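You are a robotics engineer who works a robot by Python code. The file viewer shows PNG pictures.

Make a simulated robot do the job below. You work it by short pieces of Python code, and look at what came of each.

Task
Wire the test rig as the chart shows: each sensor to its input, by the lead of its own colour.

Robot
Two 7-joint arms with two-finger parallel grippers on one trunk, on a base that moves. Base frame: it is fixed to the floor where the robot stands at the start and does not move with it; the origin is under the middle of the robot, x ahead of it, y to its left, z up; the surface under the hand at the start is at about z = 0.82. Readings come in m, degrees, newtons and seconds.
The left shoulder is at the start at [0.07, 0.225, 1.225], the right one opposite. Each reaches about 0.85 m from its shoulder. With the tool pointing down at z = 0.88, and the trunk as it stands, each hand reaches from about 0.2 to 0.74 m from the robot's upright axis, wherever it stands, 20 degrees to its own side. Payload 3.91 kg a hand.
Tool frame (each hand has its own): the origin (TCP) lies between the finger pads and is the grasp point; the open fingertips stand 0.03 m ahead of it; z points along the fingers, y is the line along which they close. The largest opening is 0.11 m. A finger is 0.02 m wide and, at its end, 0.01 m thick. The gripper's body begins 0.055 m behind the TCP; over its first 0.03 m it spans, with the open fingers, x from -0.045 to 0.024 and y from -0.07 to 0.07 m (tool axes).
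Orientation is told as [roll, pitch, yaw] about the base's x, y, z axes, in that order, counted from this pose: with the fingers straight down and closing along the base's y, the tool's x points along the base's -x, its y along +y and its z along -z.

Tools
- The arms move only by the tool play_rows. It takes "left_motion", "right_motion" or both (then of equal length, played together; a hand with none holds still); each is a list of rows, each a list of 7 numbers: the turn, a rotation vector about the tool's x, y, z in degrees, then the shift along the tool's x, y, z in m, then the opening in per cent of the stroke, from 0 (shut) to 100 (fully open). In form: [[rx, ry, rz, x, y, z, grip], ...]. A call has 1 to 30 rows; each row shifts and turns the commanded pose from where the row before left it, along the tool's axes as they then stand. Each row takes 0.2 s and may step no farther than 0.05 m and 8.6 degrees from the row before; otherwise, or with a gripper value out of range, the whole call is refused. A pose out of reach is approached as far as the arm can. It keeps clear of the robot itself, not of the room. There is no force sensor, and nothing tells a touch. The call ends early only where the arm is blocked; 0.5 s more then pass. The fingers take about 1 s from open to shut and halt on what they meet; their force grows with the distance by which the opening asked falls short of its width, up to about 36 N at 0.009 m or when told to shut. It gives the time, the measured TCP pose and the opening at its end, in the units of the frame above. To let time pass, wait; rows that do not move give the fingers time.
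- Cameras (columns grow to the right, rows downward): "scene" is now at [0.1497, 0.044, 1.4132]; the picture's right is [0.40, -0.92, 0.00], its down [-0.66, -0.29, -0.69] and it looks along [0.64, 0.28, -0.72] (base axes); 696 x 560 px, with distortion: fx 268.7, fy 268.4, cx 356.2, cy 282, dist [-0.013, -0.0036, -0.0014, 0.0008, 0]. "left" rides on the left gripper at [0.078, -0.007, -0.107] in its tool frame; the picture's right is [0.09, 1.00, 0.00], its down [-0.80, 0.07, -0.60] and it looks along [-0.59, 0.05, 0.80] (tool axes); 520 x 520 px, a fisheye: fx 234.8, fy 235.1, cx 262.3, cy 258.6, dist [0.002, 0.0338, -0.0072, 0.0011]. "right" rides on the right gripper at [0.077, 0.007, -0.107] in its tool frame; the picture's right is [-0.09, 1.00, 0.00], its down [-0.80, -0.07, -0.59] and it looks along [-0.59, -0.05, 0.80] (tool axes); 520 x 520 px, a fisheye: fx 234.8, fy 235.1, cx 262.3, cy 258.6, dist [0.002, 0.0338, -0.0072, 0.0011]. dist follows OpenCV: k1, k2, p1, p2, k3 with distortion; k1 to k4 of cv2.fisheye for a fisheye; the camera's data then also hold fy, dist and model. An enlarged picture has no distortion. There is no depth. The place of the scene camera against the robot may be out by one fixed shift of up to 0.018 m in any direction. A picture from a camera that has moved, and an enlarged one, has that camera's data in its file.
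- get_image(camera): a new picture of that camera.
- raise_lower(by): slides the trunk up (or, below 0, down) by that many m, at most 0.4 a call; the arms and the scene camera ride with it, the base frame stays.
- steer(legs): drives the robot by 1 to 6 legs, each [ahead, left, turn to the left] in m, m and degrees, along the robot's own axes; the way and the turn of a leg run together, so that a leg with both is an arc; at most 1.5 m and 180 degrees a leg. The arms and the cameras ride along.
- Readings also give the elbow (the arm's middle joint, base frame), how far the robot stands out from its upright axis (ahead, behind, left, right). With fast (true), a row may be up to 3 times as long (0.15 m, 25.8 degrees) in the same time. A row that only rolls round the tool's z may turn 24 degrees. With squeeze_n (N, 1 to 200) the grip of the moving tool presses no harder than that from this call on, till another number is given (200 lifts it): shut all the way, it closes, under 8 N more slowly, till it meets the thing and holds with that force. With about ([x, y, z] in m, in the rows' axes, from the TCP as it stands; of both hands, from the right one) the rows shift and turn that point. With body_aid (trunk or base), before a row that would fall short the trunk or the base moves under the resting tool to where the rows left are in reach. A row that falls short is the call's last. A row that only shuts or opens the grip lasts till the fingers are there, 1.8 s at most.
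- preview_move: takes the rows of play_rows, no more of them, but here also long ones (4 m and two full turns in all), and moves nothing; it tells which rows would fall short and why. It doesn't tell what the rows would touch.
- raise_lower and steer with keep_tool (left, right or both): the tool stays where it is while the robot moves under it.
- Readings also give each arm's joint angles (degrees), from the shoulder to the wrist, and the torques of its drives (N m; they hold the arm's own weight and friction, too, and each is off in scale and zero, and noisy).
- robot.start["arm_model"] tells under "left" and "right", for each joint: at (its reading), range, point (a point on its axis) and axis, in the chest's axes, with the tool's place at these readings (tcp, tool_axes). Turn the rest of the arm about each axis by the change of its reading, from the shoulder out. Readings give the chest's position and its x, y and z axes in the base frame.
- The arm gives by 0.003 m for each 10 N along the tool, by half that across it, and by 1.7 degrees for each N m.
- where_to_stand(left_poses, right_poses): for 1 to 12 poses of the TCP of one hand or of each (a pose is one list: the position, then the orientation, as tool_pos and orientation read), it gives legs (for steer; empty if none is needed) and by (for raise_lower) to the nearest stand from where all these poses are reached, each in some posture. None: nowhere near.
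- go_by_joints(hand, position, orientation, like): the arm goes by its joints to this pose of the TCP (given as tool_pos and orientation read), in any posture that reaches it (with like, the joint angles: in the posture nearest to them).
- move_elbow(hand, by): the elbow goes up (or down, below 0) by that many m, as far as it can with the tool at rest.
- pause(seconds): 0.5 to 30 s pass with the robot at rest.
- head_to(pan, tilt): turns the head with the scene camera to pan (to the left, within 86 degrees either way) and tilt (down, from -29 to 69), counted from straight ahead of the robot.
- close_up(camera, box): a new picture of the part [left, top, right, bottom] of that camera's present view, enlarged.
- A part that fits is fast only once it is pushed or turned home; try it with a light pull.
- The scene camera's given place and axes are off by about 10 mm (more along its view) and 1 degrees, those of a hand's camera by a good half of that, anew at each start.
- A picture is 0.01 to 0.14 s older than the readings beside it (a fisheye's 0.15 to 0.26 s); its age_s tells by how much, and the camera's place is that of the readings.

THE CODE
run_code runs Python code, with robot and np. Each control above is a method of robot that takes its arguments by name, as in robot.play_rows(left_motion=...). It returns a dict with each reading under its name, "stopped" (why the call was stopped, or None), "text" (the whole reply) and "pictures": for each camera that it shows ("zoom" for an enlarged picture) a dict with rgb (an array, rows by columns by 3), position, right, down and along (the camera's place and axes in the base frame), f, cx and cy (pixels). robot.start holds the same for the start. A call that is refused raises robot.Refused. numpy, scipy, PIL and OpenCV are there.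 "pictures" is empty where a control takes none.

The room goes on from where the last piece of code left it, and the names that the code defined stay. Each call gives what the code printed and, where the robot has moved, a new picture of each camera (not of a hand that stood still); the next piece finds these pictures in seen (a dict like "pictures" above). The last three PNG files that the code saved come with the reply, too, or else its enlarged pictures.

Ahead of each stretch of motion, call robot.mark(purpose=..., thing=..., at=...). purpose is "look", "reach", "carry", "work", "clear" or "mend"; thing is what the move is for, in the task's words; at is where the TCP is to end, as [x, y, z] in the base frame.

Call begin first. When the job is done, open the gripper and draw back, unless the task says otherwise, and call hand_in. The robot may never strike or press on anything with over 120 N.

Request:
begin()

```text
The code runs in /workdir/runs/start0.
t: 0.0
left_tool_pos: [0.3778, 0.5134, 1.2354]
left_orientation: [-0.1, 0.1, 0.1]
left_grip_width: 0.1102
left_joint angles: [-1.3, 145.3, -7.7, 87.1, -83.9, 55.7, 87.1]
left_joint torques: [7.93, 11.55, 4.15, -5.46, -0.08, -0.05, 0.04]
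left_elbow: [0.0935, 0.3976, 1.4706]
right_tool_pos: [0.3749, 0.0197, 1.1061]
right_orientation: [-0.1, 0.0, 0.0]
right_grip_width: 0.1101
right_joint angles: [130.3, 11.7, -102.7, 108.5, -72.7, 35.8, -172.0]
right_joint torques: [15.91, 2.8, 7.41, -7.76, -0.09, -0.03, 0.16]
right_elbow: [0.3013, -0.2668, 1.4129]
trunk travel left (down, up): [-0.72, 0.22]
robot x, y, heading: [0.0014, -0.0001, -0.4]
stands out: [0.423, 0.265, 0.583, 0.326]
chest position: [0.0051, 0.003, 1.224]
chest axes: [[1.0, 0.0, -0.0033], [0.0, 1.0, -0.0019], [0.0033, 0.0019, 1.0]]
head pan, tilt: [23.5, 45.9]
at 0 s; pictures: scene, right, left
```

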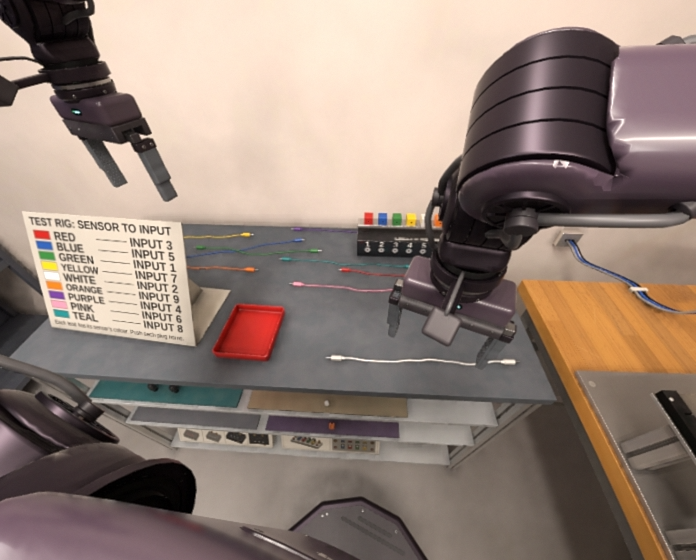

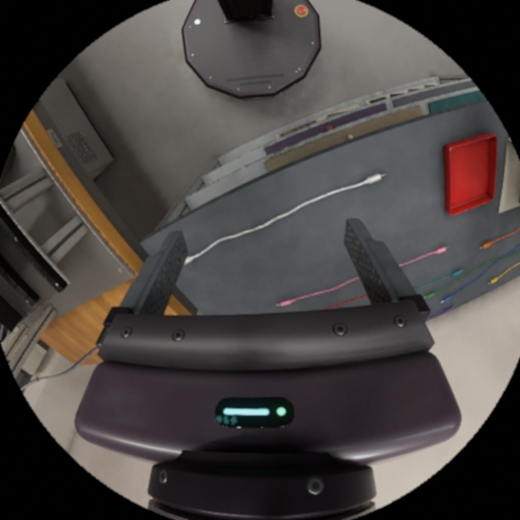

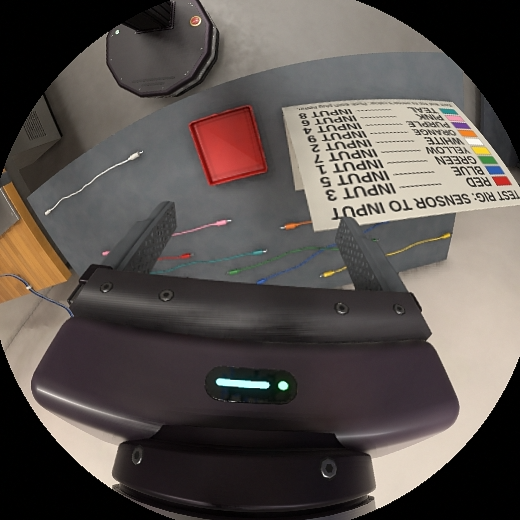

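```python
import json, os
from PIL import Image
print(robot.start.keys())
print(robot.start['arm_model'])
for k,v in robot.start['pictures'].items():
    print(k,{a:(b if a!='rgb' else b.shape) for a,b in v.items()})
r=robot.close_up(camera='scene',box=[10,190,230,360]); print(r['text']); print({a:(b if a!='rgb' else b.shape) for a,b in r['pictures']['zoom'].items()})
r=robot.close_up(camera='scene',box=[330,180,470,300])
r=robot.close_up(camera='scene',box=[170,200,370,320])
```

```text
dict_keys(['stopped', 'text', 't', 'left_tool_pos', 'left_orientation', 'left_grip_width', 'left_joint angles', 'left_joint torques', 'left_elbow', 'right_tool_pos', 'right_orientation', 'right_grip_width', 'right_joint angles', 'right_joint torques', 'right_elbow', 'trunk travel left (down, up)', 'robot x, y, heading', 'stands out', 'chest position', 'chest axes', 'head pan, tilt', 'pictures', 'arm_model'])
{'left': {'at': [-1.32, 145.33, -7.71, 87.15, -83.85, 55.66, 87.11], 'range': [[-66.0, 170.0], [-23.0, 147.0], [-147.0, 147.0], [2.0, 144.0], [-84.0, 84.0], [-115.0, 115.0], [-172.0, 172.0]], 'point': [[0.066, 0.1527, 0.0007], [0.066, 0.2227, 0.0008], [0.0675, 0.2738, 0.0749], [0.0907, 0.3951, 0.2459], [0.3718, 0.4458, 0.2469], [0.3689, 0.5078, 0.2048], [0.3692, 0.508, 0.1498]], 'axis': [[0.0, -1.0, -0.0019], [0.9998, 0.0, -0.0198], [-0.0163, -0.5673, -0.8233], [-0.1452, 0.8161, -0.5594], [0.033, -0.5611, -0.8271], [-0.9987, -0.0504, -0.0057], [-0.0055, -0.0028, 1.0]], 'slides': [False, False, False, False, False, False, False], 'tcp': [0.37, 0.5083, 0.0148], 'tool_axes': [[-1.0, 0.0, -0.0055], [0.0, 1.0, 0.0028], [0.0055, 0.0028, -1.0]]}, 'right': {'at': [130.29, 11.68, -102.72, 108.54, -72.74, 35.84, -172.04], 'range': [[-66.0, 170.0], [-23.0, 147.0], [-147.0, 147.0], [2.0, 144.0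], [-84.0, 84.0], [-115.0, 115.0], [-172.0, 172.0]], 'point': [[0.066, -0.1573, 0.0001], [0.066, -0.2273, 0.0], [0.133, -0.2456, 0.0572], [0.2954, -0.2693, 0.1898], [0.3231, 0.0095, 0.1339], [0.3669, 0.0158, 0.0734], [0.3672, 0.0159, 0.0184]], 'axis': [[0.0, -1.0, -0.0019], [0.6491, 0.0014, -0.7607], [0.7449, -0.2037, 0.6353], [-0.5992, 0.2142, 0.7714], [0.7995, 0.1107, 0.5904], [-0.1385, 0.9904, 0.0019], [0.0057, 0.0028, -1.0]], 'slides': [False, False, False, False, False, False, False], 'tcp': [0.368, 0.0163, -0.1166], 'tool_axes': [[-1.0, 0.0, -0.0057], [0.0, 1.0, 0.0028], [0.0057, 0.0028, -1.0]]}}
scene {'position': array([0.1497, 0.044 , 1.4132]), 'right': array([ 3.991e-01, -9.169e-01,  4.000e-04]), 'down': array([-0.6606, -0.2878, -0.6934]), 'along': array([ 0.6359,  0.2765, -0.7206]), 'f': 268.7, 'cx': 356.2, 'cy': 282.0, 'fy': 268.4, 'dist': array([-0.013 , -0.0036, -0.0014,  0.0008,  0.    ]), 'model': 'radial', 'age_s': 0.111, 'rgb': (560, 696, 3)}
right {'position': array([0.2997, 0.0267, 1.213 ]), 'right': array([ 0.0886,  0.996 , -0.001 ]), 'down': array([ 0.801 , -0.0707,  0.5944]), 'along': array([ 0.5921, -0.0535, -0.8041]), 'f': 234.8, 'cx': 262.3, 'cy': 258.6, 'fy': 235.1, 'dist': array([ 0.002 ,  0.0338, -0.0072,  0.0011]), 'model': 'fisheye', 'age_s': 0.237, 'rgb': (520, 520, 3)}
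left {'position': array([0.3007, 0.5047, 1.3424]), 'right': array([-0.0887,  0.996 , -0.001 ]), 'down': array([0.8012, 0.0719, 0.5941]), 'along': array([ 0.5919,  0.052 , -0.8043]), 'f': 234.8, 'cx': 262.3, 'cy': 258.6, 'fy': 235.1, 'dist': array([ 0.002 ,  0.0338, -0.0072,  0.0011]), 'model': 'fisheye', 'age_s': 0.2, 'rgb': (520, 520, 3)}
2.97 times; it has an f, cx and cy of its own
{'position': array([0.1497, 0.044 , 1.4132]), 'right': array([ 3.991e-01, -9.169e-01,  4.000e-04]), 'down': array([-0.6606, -0.2878, -0.6934]), 'along': array([ 0.6359,  0.2765, -0.7206]), 'f': 797.4, 'cx': 1072.0, 'cy': 300.2, 'age_s': 0.111, 'rgb': (562, 696, 3)}
at 0 s; pictures: 002_zoom.png, 003_zoom.png, 004_zoom.png
```

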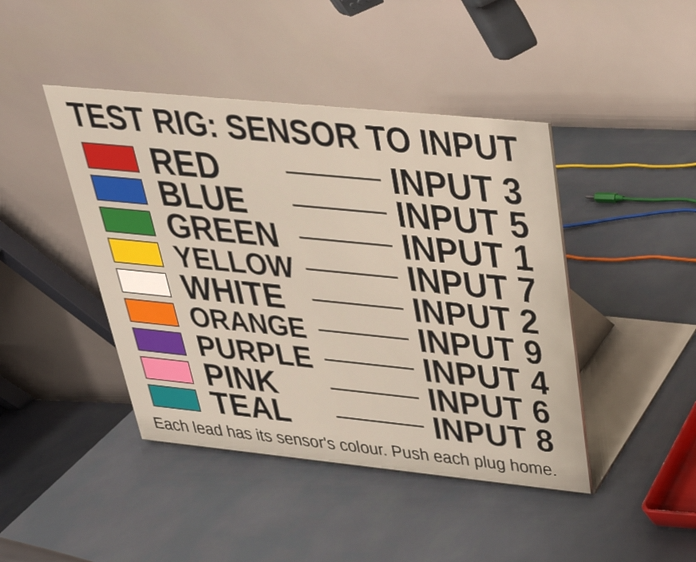

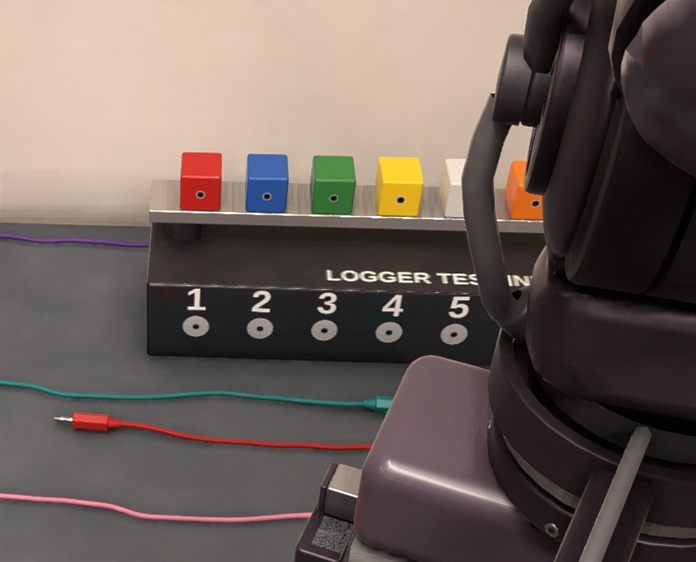

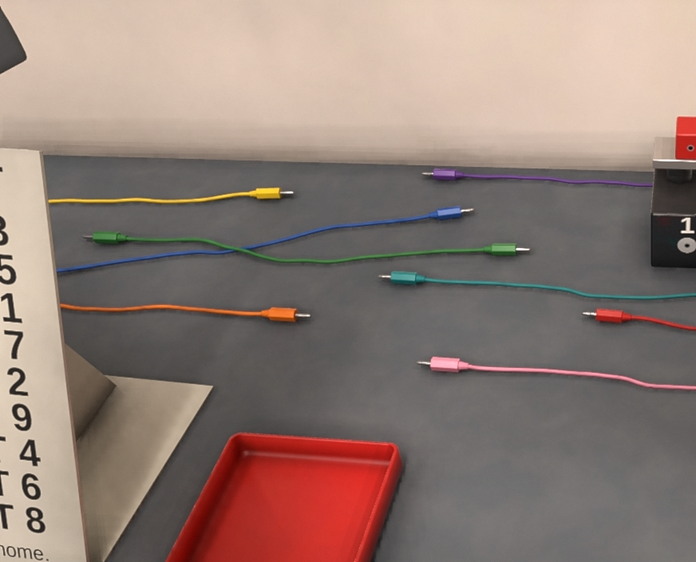

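```python
import cv2
from scipy.spatial.transform import Rotation as Rot
np.set_printoptions(precision=4,suppress=True,linewidth=160)
def camR(p): return np.array([p['right'],p['down'],p['along']]).T
def Kof(p): return np.array([[p['f'],0,p['cx']],[0,p.get('fy',p['f']),p['cy']],[0,0,1.]])
def rayc(p,uv):
    uv=np.array(uv,float).reshape(-1,1,2)
    m=p.get('model')
    if m=='fisheye': n=cv2.fisheye.undistortPoints(uv,Kof(p),np.array(p['dist']))
    elif m=='radial': n=cv2.undistortPoints(uv,Kof(p),np.array(p['dist']))
    else: n=cv2.undistortPoints(uv,Kof(p),None)
    n=n.reshape(-1,2); d=np.c_[n,np.ones(len(n))]
    return d/np.linalg.norm(d,axis=1,keepdims=True)
def ray(p,uv):
    d=rayc(p,uv)@camR(p).T
    return d[0] if np.ndim(uv)==1 else d
def onz(p,uv,z):
    d=ray(p,uv); o=np.array(p['position'])
    t=(z-o[2])/d[...,2]
    return o+d*np.asarray(t)[...,None]
def proj(p,X):
    X=np.array(X,float); one=X.ndim==1
    c=(X.reshape(-1,3)-p['position'])@camR(p)
    m=p.get('model')
    if m=='fisheye':
        r=np.hypot(c[:,0],c[:,1]); th=np.arctan2(r,c[:,2]); k=p['dist']
        td=th*(1+k[0]*th**2+k[1]*th**4+k[2]*th**6+k[3]*th**8)
        uv=np.c_[p['f']*td*c[:,0]/r+p['cx'],p['fy']*td*c[:,1]/r+p['cy']]
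    else:
        uv=cv2.projectPoints(c,np.zeros(3),np.zeros(3),Kof(p),np.array(p['dist']) if m=='radial' else None)[0].reshape(-1,2)
    return uv[0] if one else uv
def tri(obs):
    A=np.zeros((3,3));b=np.zeros(3)
    for p,uv in obs:
        d=ray(p,uv);M=np.eye(3)-np.outer(d,d);A+=M;b+=M@p['position']
    X=np.linalg.solve(A,b)
    return X,[np.linalg.norm(np.cross(X-p['position'],ray(p,uv))) for p,uv in obs]
S0=robot.start['pictures']
s=S0['scene']
for n,uv in dict(fl=(10,360),fr=(557,402),br=(520,240),bl=(185,224),white_a=(335,358),white_b=(508,362),pink=(298,284),red=(345,270),teal=(286,259),purple=(297,229),blue=(299,241),green=(314,251),green2=(202,248),yellow=(247,235),orange=(250,269),rigbl=(357,255),tray1=(237,305),tray2=(286,307),tray3=(268,361),tray4=(213,356),chart=(193,346),chart2=(50,329),chart3=(230,291)).items():
    print(n,onz(s,uv,0.82))
print(tri([(s,(335,358)),(S0['right'],(373,179)),(S0['left'],(133,156))]))
print(tri([(s,(298,284)),(S0['right'],(440,250)),(S0['left'],(222,222))]))
print(tri([(s,(508,362)),(S0['right'],(190,259)),(S0['left'],(49,211))]))
print(tri([(s,(247,235)),(S0['right'],(494,281)),(S0['left'],(327,274))]))
r=robot.close_up(camera='scene',box=[345,200,445,270])
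r=robot.close_up(camera='right',box=[330,140,420,220])
```

```text
fl [0.0844 0.9477 0.82  ]
fr [ 0.5153 -0.2697  0.82  ]
br [ 1.1034 -0.1882  0.82  ]
bl [0.6936 1.0088 0.82  ]
white_a [0.4192 0.2169 0.82  ]
white_b [ 0.5739 -0.1673  0.82  ]
pink [0.5946 0.4307 0.82  ]
red [0.7078 0.3258 0.82  ]
teal [0.6772 0.5293 0.82  ]
purple [0.8391 0.5883 0.82  ]
blue [0.7786 0.5418 0.82  ]
green [0.7511 0.4643 0.82  ]
green2 [0.6083 0.8336 0.82  ]
yellow [0.7328 0.7378 0.82  ]
orange [0.5896 0.6084 0.82  ]
rigbl [0.7909 0.3199 0.82  ]
tray1 [0.4545 0.5456 0.82  ]
tray2 [0.5044 0.4138 0.82  ]
tray3 [0.3476 0.3603 0.82  ]
tray4 [0.3041 0.4912 0.82  ]
chart [0.3048 0.5576 0.82  ]
chart2 [0.1828 0.954  0.82  ]
chart3 [0.4886 0.6012 0.82  ]
(array([0.4142, 0.2116, 0.8342]), [np.float64(0.0017873271105119397), np.float64(0.008145380898749142), np.float64(0.00665636410895518)])
(array([0.5847, 0.4258, 0.8301]), [np.float64(0.0028007047409591146), np.float64(0.007039784060532709), np.float64(0.009142046309531896)])
(array([ 0.5674, -0.1579,  0.823 ]), [np.float64(0.008063487063807157), np.float64(0.00819250604870148), np.float64(0.009388007800129501)])
(array([0.7199, 0.7272, 0.8362]), [np.float64(0.005511169269929975), np.float64(0.008596384809652372), np.float64(0.007244564043924764)])
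at 0 s; pictures: 005_zoom.png, 006_zoom.png
```

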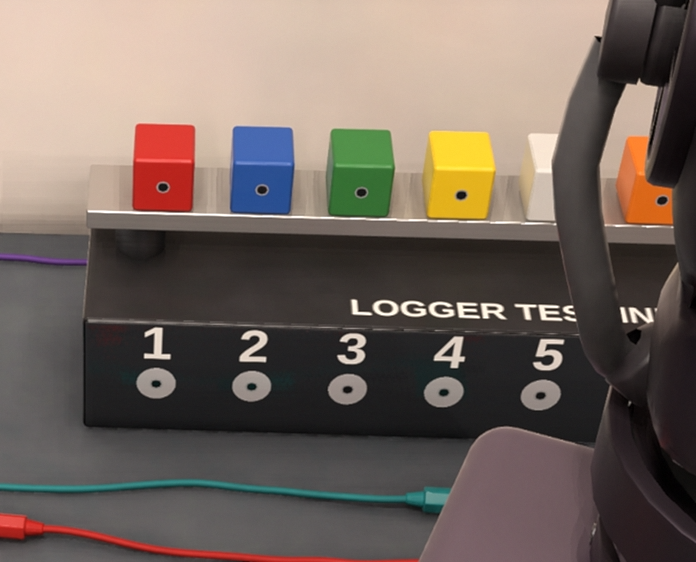

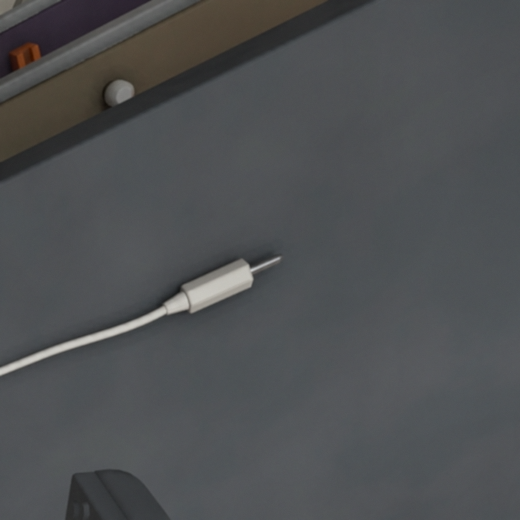

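```python
import time
AM=robot.start['arm_model']
def rotm(ax,a):
    x,y,z=ax; c=np.cos(a); s=np.sin(a); C=1-c
    return np.array([[c+x*x*C,x*y*C-z*s,x*z*C+y*s],[y*x*C+z*s,c+y*y*C,y*z*C-x*s],[z*x*C-y*s,z*y*C+x*s,c+z*z*C]])
MD={h:dict(at=np.array(AM[h]['at']),rng=np.array(AM[h]['range']),pt=np.array(AM[h]['point']),ax=np.array(AM[h]['axis'])/np.linalg.norm(AM[h]['axis'],axis=1,keepdims=True),tcp=np.array(AM[h]['tcp']),R=Rot.from_matrix(np.array(AM[h]['tool_axes']).T).as_matrix()) for h in AM}
def fk(h,q,full=False):
    m=MD[h]; R=np.eye(3); t=np.zeros(3); P=[];A=[]
    for i in range(7):
        P.append(R@m['pt'][i]+t); A.append(R@m['ax'][i])
        Ri=rotm(m['ax'][i],np.radians(q[i]-m['at'][i])); ti=m['pt'][i]-Ri@m['pt'][i]
        t=R@ti+t; R=R@Ri
    p=R@m['tcp']+t; Rt=R@m['R']
    return (p,Rt,np.array(P),np.array(A)) if full else (p,Rt)
for h in MD:
    p,R,P,A=fk(h,[0,0,0,0,0,0,0],True); print(h,p,R,P,A,sep='\n')
    for q4 in (2,10,20,30,45):
        p,R,P,A=fk(h,[0,0,0,q4,0,0,0],True); print(q4,np.linalg.norm(P[5]-P[1]))
r=robot.close_up(camera='left',box=[200,200,460,320])
r=robot.close_up(camera='right',box=[0,100,260,420])
r=robot.close_up(camera='scene',box=[380,330,696,560])
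```

```text
left
[ 0.0687  0.2242 -0.8491]
[[-1.     -0.0001  0.0031]
 [-0.0001  1.      0.0018]
 [-0.0031  0.0018 -1.    ]]
[[ 0.066   0.1527  0.0007]
 [ 0.066   0.2227  0.0008]
 [ 0.0663  0.2228 -0.0892]
 [ 0.087   0.2233 -0.2991]
 [ 0.0679  0.2238 -0.5841]
 [ 0.0681  0.2239 -0.6591]
 [ 0.0682  0.224  -0.7141]]
[[ 0.     -1.     -0.0019]
 [ 1.     -0.      0.0032]
 [-0.0032 -0.0019  1.    ]
 [ 0.     -1.     -0.0019]
 [ 1.      0.      0.0031]
 [ 0.0001 -1.     -0.0018]
 [-0.0031 -0.0018  1.    ]]
2 0.6605418080231401
10 0.660946478621773
20 0.6569625435310001
30 0.6480207952752877
45 0.62547552639054
right
[ 0.0689 -0.2255 -0.85  ]
[[-1.     -0.0001  0.0033]
 [-0.0001  1.      0.002 ]
 [-0.0033  0.002  -1.    ]]
[[ 0.066  -0.1573  0.0001]
 [ 0.066  -0.2273 -0.0001]
 [ 0.0664 -0.2271 -0.09  ]
 [ 0.0871 -0.2266 -0.3   ]
 [ 0.068  -0.226  -0.5851]
 [ 0.0682 -0.2259 -0.66  ]
 [ 0.0684 -0.2258 -0.715 ]]
[[ 0.     -1.     -0.0019]
 [-1.     -0.     -0.0032]
 [ 0.0033  0.0018 -1.    ]
 [ 0.0001 -1.     -0.0019]
 [-1.     -0.0001 -0.0033]
 [ 0.0001 -1.     -0.0021]
 [ 0.0033  0.002  -1.    ]]
2 0.6605688901383362
10 0.6609681478820761
20 0.6569772980553928
30 0.6480285202056154
45 0.625472611591124
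at 0 s; pictures: 007_zoom.png, 008_zoom.png, 009_zoom.png
```

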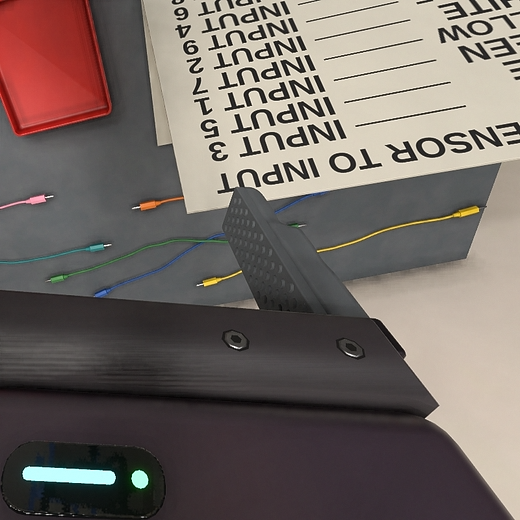

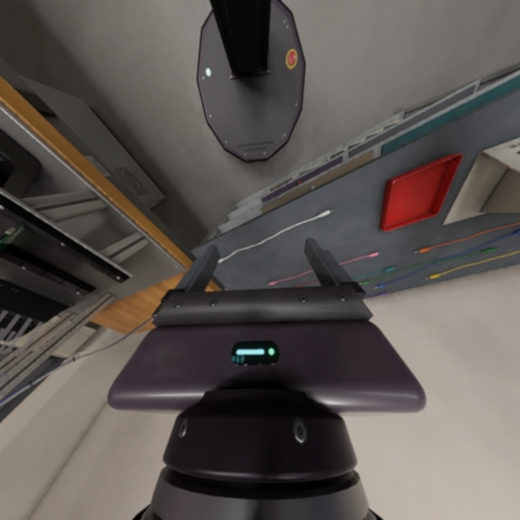

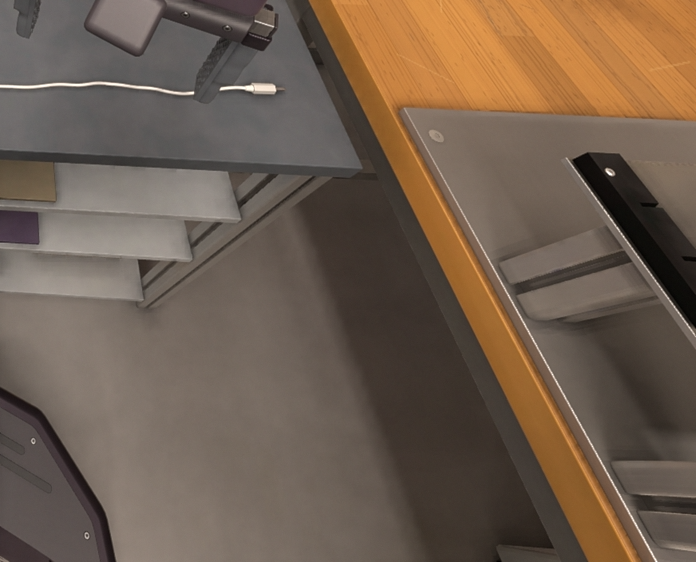

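```python
TH=np.radians(19.5)
def setB(th):
    global TH,U,V,Z,BM
    TH=th;U=np.array([np.cos(th),np.sin(th),0]);V=np.array([-np.sin(th),np.cos(th),0]);Z=np.array([0,0,1.]);BM=np.array([U,V,Z])
setB(TH)
def toB(X): return np.array(X)@BM.T
def frB(b): return np.array(b)@BM
r_=S0['right'];l_=S0['left']
def T(*o):
    X,e=tri(o); return toB(X),np.round(e,4)
print('knob',T((s,(327,403)),(r_,(351,136))))
print('orange thing',T((s,(332,426)),(r_,(328,128))))
print('chart top right',T((s,(181,222)),(l_,(313,231))))
print('chart bot right',T((s,(193,346)),(l_,(282,106))))
print('chart plate',T((s,(230,291)),(l_,(296,190))))
print('table fr corner',T((s,(557,402)),(r_,(141,243))))
for uv in [(330,460),(450,465),(470,446),(495,426)]:
    d=toB(ray(s,uv));o=toB(s['position']);print(uv,o+d*(0.41-o[0])/d[0])
for uv in [(519,282),(640,550),(575,372)]:
    print(uv,toB(onz(s,uv,0.82)),toB(onz(s,uv,0.9)))
z1=robot.close_up(camera='scene',box=[400,370,520,480])['pictures']['zoom']
z2=robot.close_up(camera='right',box=[150,120,270,240])['pictures']['zoom']
z3=robot.close_up(camera='left',box=[0,170,130,320])['pictures']['zoom']
```

```text
knob (array([0.4245, 0.0931, 0.6476]), array([0.004, 0.004]))
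orange thing (array([0.4297, 0.0955, 0.4137]), array([0.0034, 0.0034]))
chart top right (array([0.6099, 0.3989, 1.0914]), array([0.0041, 0.0041]))
chart bot right (array([0.4597, 0.4116, 0.8404]), array([0.0039, 0.0039]))
chart plate (array([0.6541, 0.4026, 0.8237]), array([0.004, 0.004]))
table fr corner (array([ 0.4281, -0.4809,  0.7453]), array([0.0024, 0.0024]))
(330, 460) [ 0.41    0.1325 -0.0675]
(450, 465) [ 0.41   -0.3981  0.0316]
(470, 446) [ 0.41   -0.383   0.3616]
(495, 426) [ 0.41   -0.3831  0.5898]
(519, 282) [ 0.7599 -0.4681  0.82  ] [ 0.6785 -0.4061  0.9   ]
(640, 550) [ 0.16   -0.4635  0.82  ] [ 0.1595 -0.4022  0.9   ]
(575, 372) [ 0.4688 -0.4989  0.82  ] [ 0.4266 -0.4327  0.9   ]
at 0 s; pictures: 010_zoom.png, 011_zoom.png, 012_zoom.png
```

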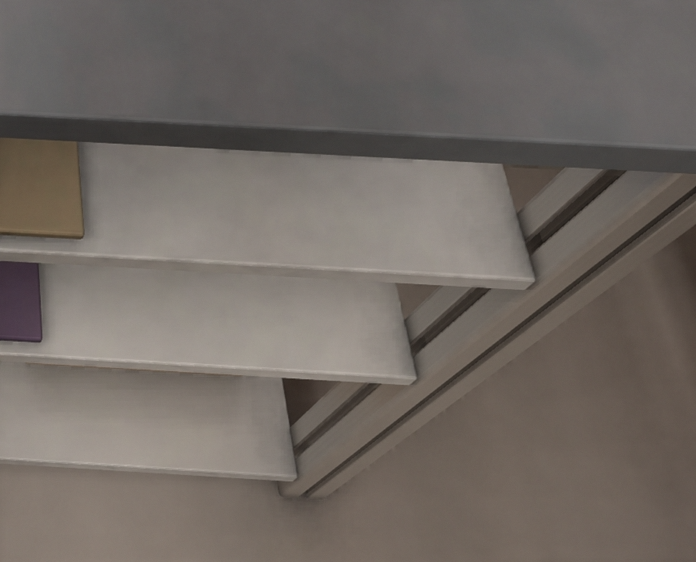

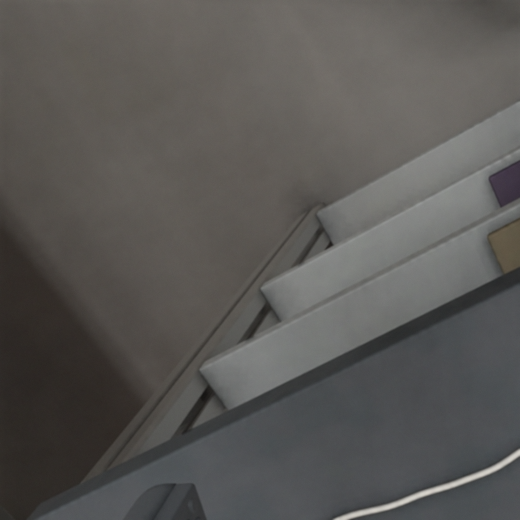

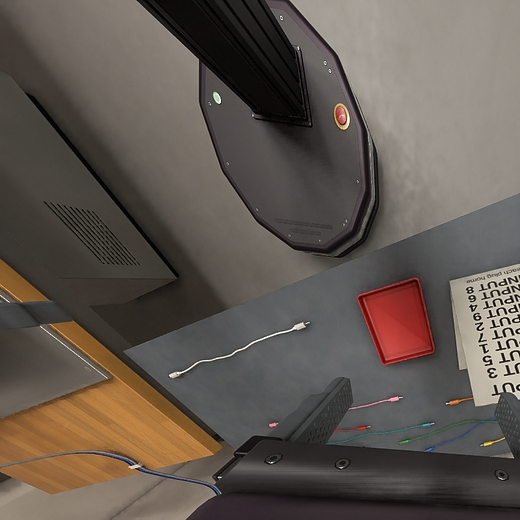

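```python
from scipy.optimize import least_squares
def Rtool(yawB,tau,lean=0):
    # yawB: heading of the pin in bench frame (deg); returns tool axes (columns) in BASE frame
    a=TH+np.radians(yawB); d=np.array([np.cos(a),np.sin(a),0]); t=np.radians(tau)
    z=-np.cos(t)*Z+np.sin(t)*d; x=-np.cos(t)*d-np.sin(t)*Z
    return rotm(d,np.radians(lean))@np.array([x,np.cross(z,x),z]).T
R0=np.diag([-1,1,-1.])
def ori2R(o): return Rot.from_euler('xyz',o,degrees=True).as_matrix()@R0
def R2ori(R): return Rot.from_matrix(R@R0).as_euler('xyz',degrees=True)
def ik(h,p,R,q0,it=60,mid=0.02):
    m=MD[h];q=np.array(q0,float);lo,hi=m['rng'].T;c=(lo+hi)/2;w=(hi-lo)/2
    for k in range(it):
        pp,RR,P,A=fk(h,q,True)
        e=np.r_[p-pp,0.3*Rot.from_matrix(R@RR.T).as_rotvec()]
        J=np.r_[np.cross(A,pp-P).T,0.3*A.T]
        Ji=J.T@np.linalg.inv(J@J.T+1e-4*np.eye(6))
        dq=np.degrees(Ji@e)
        g=-((q-c)/w)**5*w*mid*(k<it-8)*3
        dq+= (np.eye(7)-np.linalg.pinv(J)@J)@g
        dq*=min(1,20/max(1e-9,abs(dq).max()))
        q=np.clip(q+dq,lo,hi)
    pp,RR,P,A=fk(h,q,True)
    return q,np.linalg.norm(p-pp)+0.3*np.linalg.norm(Rot.from_matrix(R@RR.T).as_rotvec()),P
def chestof(u,v,psi,z):
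    a=TH+np.radians(psi); Rc=rotm(Z,a); return frB([u,v,z])+Rc@[0.004,0.003,0],Rc
rng=np.random.default_rng(0)
def best(h,st,b,yaw,tau,n=8,lean=0):
    c,Rc=chestof(*st);R=Rtool(yaw,tau,lean);p=frB(b)-0.026*R[:,2]
    out=[];lo,hi=MD[h]['rng'].T
    for i in range(n):
        q,e,P=ik(h,Rc.T@(p-c),Rc.T@R,lo+(hi-lo)*rng.uniform(0.2,0.8,7))
        if e<2e-3: out.append((min(np.minimum(q-lo,hi-q)),q,toB(c+Rc@P[3])))
    return sorted(out,key=lambda x:-x[0])
poses=dict(in1=([.83,0,.85],0),in9=([.83,-.32,.85],0),s1=([.88,0,.93],0),s9=([.88,-.32,.93],0),purL=([.975,.275,.83],90),yelR=([.93,.45,.83],-90),bluR=([.91,.25,.83],-90),grR=([.86,.19,.83],-90),orR=([.76,.38,.83],-90),tealL=([.81,.27,.83],90),tealR=([.82,-.14,.83],-90),redR=([.78,-.35,.83],-90),pinkL=([.70,.21,.83],90),whL=([.47,.06,.83],90),whR=([.48,-.35,.83],-90))
for h,st in [('right',(0.1,0.15,45,1.17)),('right',(0.1,0.3,60,1.12)),('left',(0.1,-0.05,-45,1.17))]:
    print(h,st)
    for n,(b,y) in poses.items():
        o=best(h,st,b,y,20,6)
        print(' ',n,(np.round(o[0][0]),np.round(o[0][1]),np.round(o[0][2],2)) if o else None)
```

```text
right (0.1, 0.15, 45, 1.17)
  in1 (np.float64(20.0), array([ 63.,  96., -74.,  92., -64., -11., 130.]), array([ 0.51, -0.18,  1.18]))
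  in9 (np.float64(32.0), array([ 72., 107., -97.,  52., -52.,  20.,  89.]), array([ 0.47, -0.21,  1.19]))
  s1 (np.float64(10.0), array([  27.,   26.,   45.,   89.,   -3., -105.,   -3.]), array([0.5 , 0.03, 0.94]))
  s9 (np.float64(28.0), array([ 18.,  65.,  83.,  37., -50., -87.,   6.]), array([ 0.53, -0.13,  1.07]))
  purL None
  yelR None
  bluR None
  grR (np.float64(16.0), array([ 92.,  15., 131.,  31.,  63.,  56., -11.]), array([0.58, 0.18, 1.17]))
  orR (np.float64(9.0), array([  70.,   -1.,  -23.,   11.,   60., -101.,   81.]), array([0.5 , 0.25, 1.08]))
  tealL (np.float64(16.0), array([104.,   9., 131.,  66.,  65.,  13., 150.]), array([0.55, 0.2 , 1.23]))
  tealR (np.float64(15.0), array([ 84.,  23.,  98.,  66.,  69.,  12., -45.]), array([0.59, 0.13, 1.14]))
  redR (np.float64(25.0), array([  7.,  50.,  56.,  51.,  59., -90.,  10.]), array([ 0.5 , -0.1 ,  0.99]))
  pinkL (np.float64(31.0), array([-34., 116.,   3., 106., -33.,  17.,  79.]), array([ 0.56, -0.09,  1.27]))
  whL None
  whR (np.float64(30.0), array([ 111.,   52.,   96.,  114.,   46.,   -7., -120.]), array([ 0.6 , -0.02,  1.23]))
right (0.1, 0.3, 60, 1.12)
  in1 (np.float64(16.0), array([ 71., 131., -90.,  83., -57.,   9., 107.]), array([ 0.45, -0.02,  1.18]))
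  in9 None
  s1 (np.float64(6.0), array([  17.,   48.,   90.,   78.,  -19., -109.,  -15.]), array([0.56, 0.18, 0.94]))
  s9 None
  purL (np.float64(17.0), array([ 54.,  57.,  53.,  19., -20., -93., -79.]), array([0.62, 0.23, 1.04]))
  yelR None
  bluR (np.float64(28.0), array([104.,  35., 118.,  48.,  56.,  50., -36.]), array([0.61, 0.35, 1.17]))
  grR (np.float64(16.0), array([ -39.,  131.,  -30.,   74.,  -43.,   41., -115.]), array([0.6 , 0.25, 1.26]))
  orR (np.float64(21.0), array([109.,  -2., 117.,  88.,  53.,  38., -31.]), array([0.48, 0.49, 1.21]))
  tealL (np.float64(34.0), array([ 36., 113., -63.,  87., -50.,  33.,  50.]), array([0.55, 0.06, 1.2 ]))
  tealR (np.float64(36.0), array([123.,  69.,  90.,  53.,  48.,  34., -78.]), array([0.62, 0.17, 1.17]))
  redR None
  pinkL (np.float64(23.0), array([138.,  35., 100., 109.,  61.,  22.,  97.]), array([0.57, 0.29, 1.29]))
  whL (np.float64(15.0), array([ -26.,  126., -125.,  129.,   67.,   26.,   47.]), array([0.58, 0.17, 1.27]))
  whR (np.float64(16.0), array([  92.,  103.,   91.,   61.,   68.,   -4., -104.]), array([0.54, 0.03, 1.12]))
left (0.1, -0.05, -45, 1.17)
  in1 (np.float64(15.0), array([  21.,   11.,   45.,   95.,  -39., -100.,   36.]), array([0.44, 0.03, 0.9 ]))
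  in9 (np.float64(31.0), array([ 56.,  16., -11.,  46., -53., -84.,  94.]), array([ 0.54, -0.06,  1.02]))
  s1 (np.float64(21.0), array([-39., 114.,  24.,  81., -63.,   5., 144.]), array([0.57, 0.18, 1.26]))
  s9 (np.float64(26.0), array([ 65.,  14.,  -7.,  41., -26., -89.,  63.]), array([ 0.55, -0.08,  1.07]))
  purL None
  yelR None
  bluR None
  grR (np.float64(24.0), array([-42., 109., -19.,  55., -16.,  59.,  54.]), array([0.56, 0.21, 1.23]))
  orR (np.float64(33.0), array([ 21.,  97., -78.,  37., -51.,  66.,   4.]), array([0.52, 0.27, 1.19]))
  tealL (np.float64(25.0), array([ 92.,  26., 106.,  70.,  59.,  19., -56.]), array([ 0.6 , -0.02,  1.17]))
  tealR (np.float64(14.0), array([ 74.,  63., -79.,  64., -70.,   9.,  45.]), array([0.6 , 0.14, 1.13]))
  redR (np.float64(11.0), array([ 77.,  28., -72.,  36., -73.,  -3.,  48.]), array([ 0.59, -0.04,  1.12]))
  pinkL (np.float64(19.0), array([ 86.,   3.,  99., 103.,  65.,   4., -60.]), array([ 0.54, -0.13,  1.15]))
  whL None
  whR (np.float64(13.0), array([ 73.,  38., -83., 107., -71., -20., 107.]), array([0.6 , 0.01, 1.1 ]))
at 0 s; pictures: none, as the robot has not moved
```

```python
print('base pts',tri([(s,(360,497)),(r_,(265,96))]))
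for uv in [(265,96),(238,96),(210,86),(190,66),(183,38),(293,86),(312,66),(321,38)]:
    print(uv,[np.round(onz(r_,uv,z)[:2],3) for z in (0.15,0.25)])
r=robot.preview_move(left_motion=[[0,0,0,-0.1,0,0.1,50]]); print(r)
Rt=Rtool(0,20)
def pose(b,yaw,tau,lean=0):
    R=Rtool(yaw,tau,lean); return list(frB(b)-0.026*R[:,2])+list(R2ori(R))
r=robot.where_to_stand(left_poses=[pose([.83,0,.85],0,20),pose([.83,-.32,.85],0,20),pose([.82,-.14,.83],-90,20)]); print(r)
```

```text
base pts (array([0.2495, 0.0565, 0.2102]), [np.float64(0.015857860787773036), np.float64(0.01585614448861342)])
(265, 96) [array([0.248, 0.042]), array([0.253, 0.04 ])]
(238, 96) [array([ 0.236, -0.07 ]), array([ 0.242, -0.061])]
(210, 86) [array([ 0.174, -0.182]), array([ 0.186, -0.162])]
(190, 66) [array([ 0.069, -0.255]), array([ 0.09 , -0.228])]
(183, 38) [array([-0.064, -0.268]), array([-0.03, -0.24])]
(293, 86) [array([0.211, 0.161]), array([0.219, 0.148])]
(312, 66) [array([0.124, 0.246]), array([0.141, 0.225])]
(321, 38) [array([-0.001,  0.291]), array([0.027, 0.266])]
{'stopped': None, 'text': 'every row is in reach', 'every row is in reach': '', 'pictures': {}}
{'stopped': None, 'text': 'legs: [[0.15, -0.075, 0.0], [0.0, 0.0, -30.0]]\nby: -0.1', 'legs': [[0.15, -0.075, 0.0], [0.0, 0.0, -30.0]], 'by': -0.1, 'pictures': {}}
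at 0 s; pictures: scene
```

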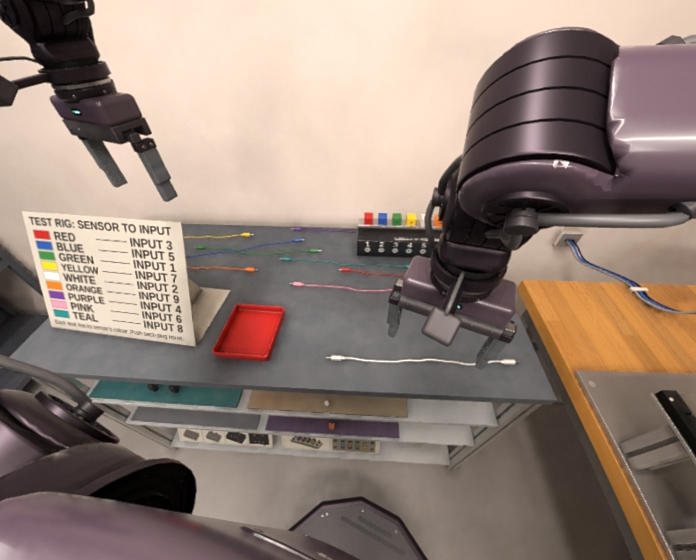

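```python
PIC={}
def zoom(cam,c,w,name=None):
    W,H=(696,560) if cam=='scene' else (520,520)
    h=w*H/W
    l=min(max(c[0]-w/2,0),W-w);t=min(max(c[1]-h/2,0),H-h)
    p=robot.close_up(camera=cam,box=[int(round(l)),int(round(t)),int(round(l+w)),int(round(t+h))])['pictures']['zoom']
    if name: PIC[name]=p
    return p
def save(p,fn):
    Image.fromarray(p['rgb'] if isinstance(p,dict) else p).save(fn)
for n,c in dict(rig=(400,238),lead1=(300,258),lead2=(230,258),wl=(340,358),wr=(500,360),sock=(567,240)).items(): zoom('scene',c,116,'s0_'+n)
for n,c in dict(wl=(373,179),wr=(190,259),pl=(440,250),pr=(285,303)).items(): zoom('right',c,87,'r0_'+n)
for n,c in dict(wl=(133,156),pl=(222,222),o=(290,226),y=(327,274),b=(255,270)).items(): zoom('left',c,87,'l0_'+n)
a=zoom('right',(75,240),130);b=zoom('scene',(640,440),110)
save(a,'a.png');save(b,'b.png');save(PIC['l0_o'],'c.png')
print(T((s,(668,393)),(r_,(63,287))))
print(T((s,(628,443)),(r_,(85,225))))
```

```text
(array([ 0.3541, -0.5022,  0.9821]), array([0.0002, 0.0002]))
(array([ 0.3048, -0.4921,  0.8572]), array([0.0082, 0.0082]))
at 0 s; pictures: a.png, b.png, c.png
```

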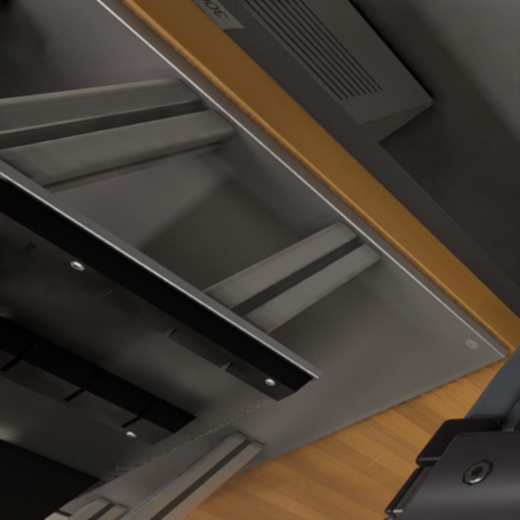

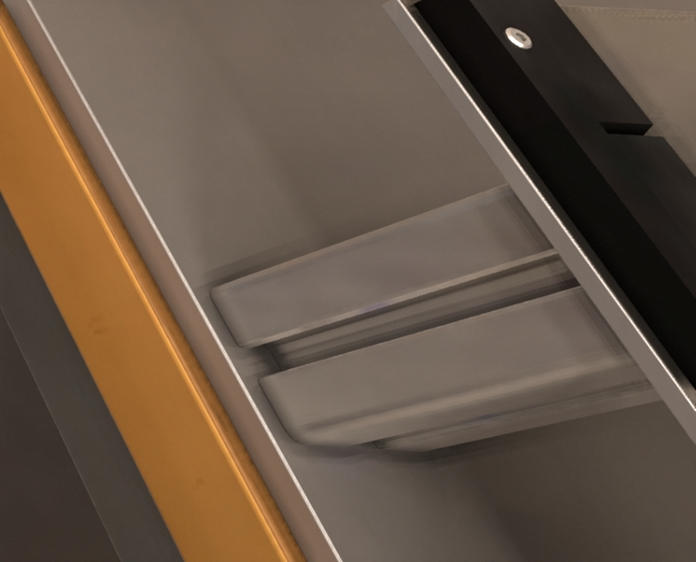

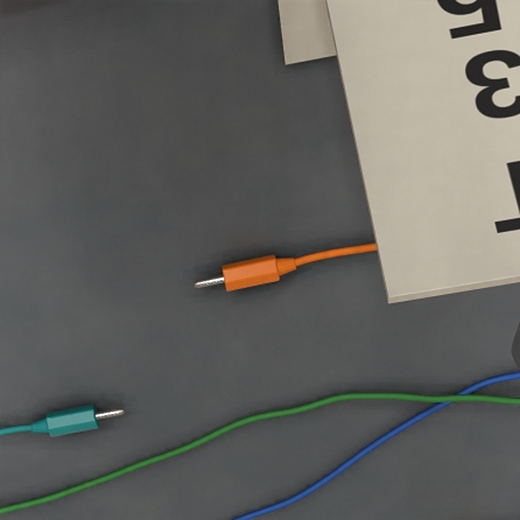

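```python
ST=dict(robot.start)
def upd(r,show=True):
    global ST
    ST.update({k:v for k,v in r.items() if k not in('pictures',)})
    if show:
        print('t',r['t'],'stopped',r['stopped'])
        for h in ('left','right'):
            if h+'_tool_pos' in r and (show=='both' or h==HAND):
                o=np.array(r[h+'_orientation']);print(' ',h,'B',toB(r[h+'_tool_pos']),'ori',o-[0,0,np.degrees(TH)],'w',r[h+'_grip_width'],'q',r[h+'_joint angles'],'elb',toB(r[h+'_elbow']))
        x,y,a=r['robot x, y, heading'];print('  robot B',toB([x,y,0])[:2],round(a-np.degrees(TH),1),'chest z',r['chest position'][2])
    return r
HAND='left'
p=np.array([0.094,0.033,0])+rotm(Z,np.radians(-30.5))@np.array([0.378,0.513,1.235])
robot.mark(purpose='reach',thing='the leads and the test rig',at=[float(x) for x in p])
r=upd(robot.steer(legs=[[0.093,0.034,-30.1]]),'both');print(r['text'])
r=upd(robot.head_to(pan=42,tilt=45),False)
```

```text
t 2.5 stopped None
  left B [0.7323 0.0206 1.2359] ori [  0.    0.2 -49.4] w 0.1102 q [-1.3, 145.4, -7.7, 87.1, -83.9, 55.8, 87.1] elb [0.4595 0.1607 1.4715]
  right B [ 0.3564 -0.2981  1.1048] ori [  0.    0.2 -49.4] w 0.1101 q [130.3, 11.7, -102.7, 108.5, -72.8, 35.9, -172.0] elb [ 0.0913 -0.4272  1.4162]
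  robot B [ 0.0998 -0.0256] -49.6 chest z 1.2245
t: 2.5
left_tool_pos: [0.6834, 0.2639, 1.2359]
left_orientation: [0.0, 0.2, -29.9]
left_grip_width: 0.1102
left_joint angles: [-1.3, 145.4, -7.7, 87.1, -83.9, 55.8, 87.1]
left_joint torques: [8.5, 11.25, 4.14, -5.36, -0.16, -0.12, 0.0]
left_elbow: [0.3795, 0.3049, 1.4715]
right_tool_pos: [0.4355, -0.162, 1.1048]
right_orientation: [0.0, 0.2, -29.9]
right_grip_width: 0.1101
right_joint angles: [130.3, 11.7, -102.7, 108.5, -72.8, 35.9, -172.0]
right_joint torques: [16.18, 2.89, 7.46, -7.03, -0.17, -0.04, 0.25]
right_elbow: [0.2287, -0.3722, 1.4162]
trunk travel left (down, up): [-0.72, 0.22]
robot x, y, heading: [0.1026, 0.0092, -30.1]
stands out: [0.423, 0.265, 0.582, 0.326]
chest position: [0.1049, 0.0086, 1.2245]
chest axes: [[0.8667, -0.4989, -0.0035], [0.4989, 0.8667, -0.0017], [0.0038, -0.0003, 1.0]]
head pan, tilt: [23.5, 45.9]
at 4 s; pictures: scene, right, left
```

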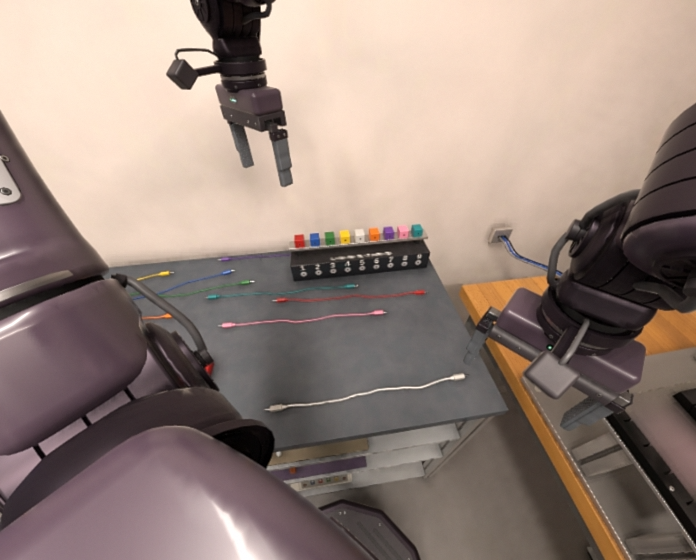

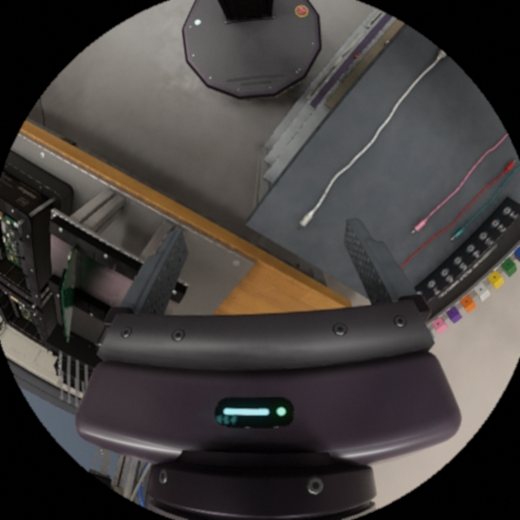

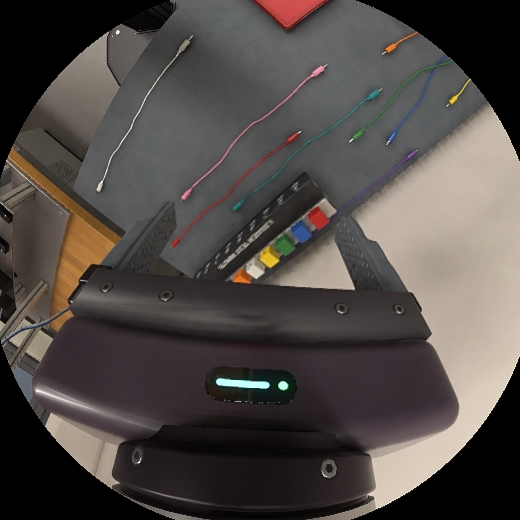

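```python
S1=dict(seen); ST1=dict(ST)
a=zoom('scene',(360,250),150,'s1_rig')
b=zoom('left',(320,205),110,'l1_rig')
c=zoom('right',(470,275),100,'r1_rig')
```

```text
at 4 s; pictures: 036_zoom.png, 037_zoom.png, 038_zoom.png
```

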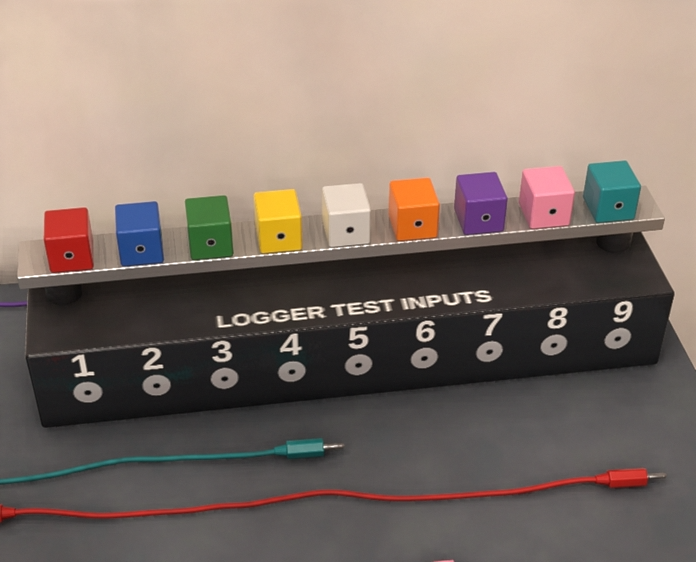

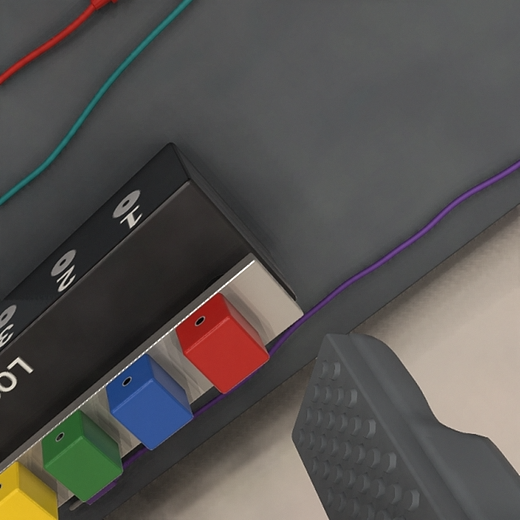

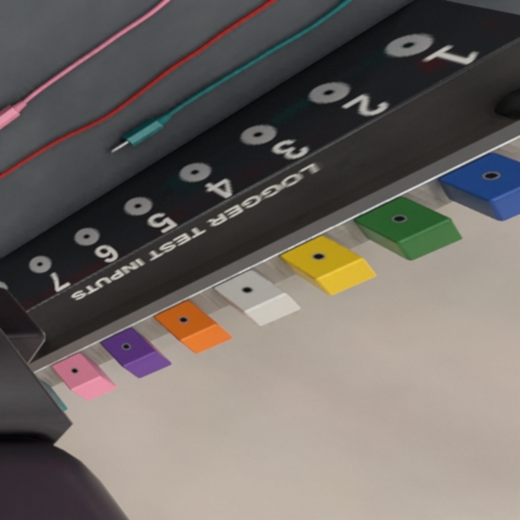

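```python
a=zoom('left',(400,135),100,'l1_far')
b=zoom('left',(265,180),110,'l1_mid')
c=zoom('scene',(250,270),116,'s1_far')
```

```text
at 4 s; pictures: 039_zoom.png, 040_zoom.png, 041_zoom.png
```

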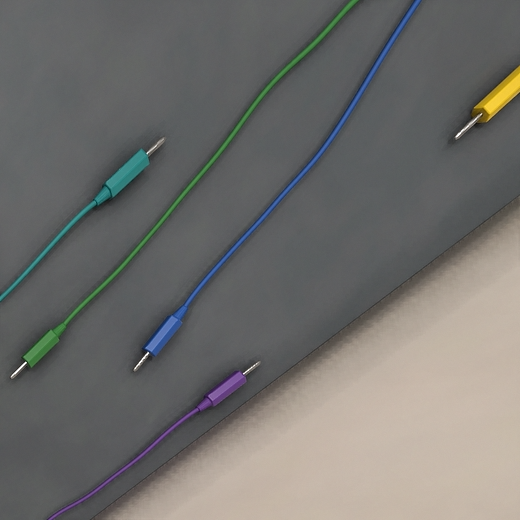

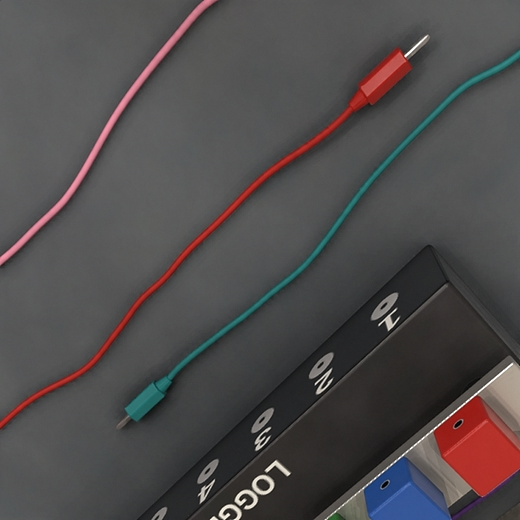

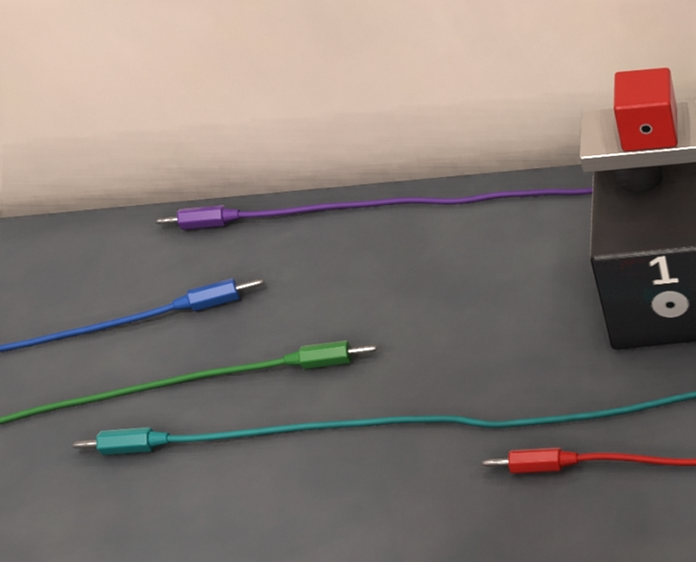

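```python
from scipy import ndimage as ndi
def hole(p,uv,rad):
    g=p['rgb'].astype(float).mean(2); g=ndi.gaussian_filter(g,0.6)
    u,v=uv;R=int(np.ceil(rad*1.0))
    x0,y0=int(round(u)),int(round(v))
    if x0-R<0 or y0-R<0 or x0+R>=g.shape[1] or y0+R>=g.shape[0]: return None
    w=g[y0-R:y0+R+1,x0-R:x0+R+1]
    # fill holes (grey reconstruction): dark blob enclosed by a brighter ring
    seed=np.full_like(w,w.max());seed[0]=w[0];seed[-1]=w[-1];seed[:,0]=w[:,0];seed[:,-1]=w[:,-1]
    for i in range(4*R):
        n=np.maximum(ndi.grey_erosion(seed,size=(3,3)),w)
        if np.array_equal(n,seed):break
        seed=n
    d=seed-w
    if d.max()<12: return None
    m=d>0.3*d.max();lab,n=ndi.label(m);k=lab[np.unravel_index(d.argmax(),d.shape)]
    ww=np.where(lab==k,np.minimum(d,0.7*d.max())-0.3*d.max(),0)
    cy,cx=ndi.center_of_mass(ww)
    return np.array([x0-R+cx,y0-R+cy])
OBS=[] # (cam, view id, picture, uv, point name, sigma px)
def add(cam,vid,p,uv,name,sig=0.7): OBS.append((cam,vid,p,np.array(uv,float),name,sig))
def addh(cam,vid,p,d,rad):
    for n,uv in d.items():
        h=hole(p,uv,rad)
        if h is None or np.linalg.norm(h-uv)>4: print('miss',vid,n,h); continue
        add(cam,vid,p,h,n,0.5)
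addh('scene','s1',PIC['s1_rig'],dict(i1=(87,392),i2=(156,385),i3=(224,378),i4=(291,371),i5=(358,365),i6=(424,358),i7=(489,351),i8=(553,345),i9=(618,338),s1=(68,255),s2=(140,248),s3=(211,242),s4=(281,236),s5=(350,229),s6=(418,223),s7=(486,217),s8=(552,211),s9=(619,205)),9)
addh('right','r1',PIC['r1_rig'],dict(i1=(409,45),i2=(329,92),i3=(258,134),i4=(195,172),i5=(138,206),i6=(87,236),i7=(40,264),s2=(491,175),s3=(399,218),s4=(318,257),s5=(247,290),s6=(183,320),s7=(126,346),s8=(75,370)),9)
addh('left','l1',PIC['l1_rig'],dict(i1=(126,204),i2=(63,263),s1=(200,321),s2=(127,381),s3=(60,437)),9)
addh('left','l1',PIC['l1_mid'],dict(i3=(262,420),i4=(208,471)),9)
P={}
for n in sorted(set(o[4] for o in OBS)):
    ob=[(o[2],o[3]) for o in OBS if o[4]==n]
    if len(ob)>1: X,e=tri(ob);P[n]=X;print(n,toB(X),np.round(e,4))
save(PIC['s0_rig'],'a.png');save(PIC['s0_lead1'],'b.png');save(PIC['s0_sock'],'c.png')
```

```text
i1 [0.8433 0.0063 0.8563] [0.0029 0.0075 0.0075]
i2 [ 0.8445 -0.0383  0.8555] [0.0027 0.0074 0.0077]
i3 [ 0.8456 -0.083   0.8549] [0.0025 0.0073 0.0077]
i4 [ 0.8467 -0.1278  0.8543] [0.0024 0.0071 0.0078]
i5 [ 0.8417 -0.1756  0.8614] [0.0032 0.0032]
i6 [ 0.8412 -0.2195  0.8623] [0.0028 0.0028]
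i7 [ 0.8402 -0.2632  0.8634] [0.0024 0.0024]
s1 [0.8822 0.009  0.9336] [0.0038 0.0038]
s2 [ 0.884  -0.0382  0.9368] [0.0018 0.0075 0.0076]
s3 [ 0.8853 -0.0827  0.9359] [0.0016 0.0075 0.008 ]
s4 [ 0.8837 -0.1308  0.9399] [0.0034 0.0034]
s5 [ 0.8839 -0.1752  0.9401] [0.003 0.003]
s6 [ 0.8839 -0.2195  0.9404] [0.0027 0.0027]
s7 [ 0.8837 -0.2635  0.9407] [0.0023 0.0023]
s8 [ 0.8833 -0.3074  0.9413] [0.0018 0.0018]
at 4 s; pictures: a.png, b.png, c.png
```

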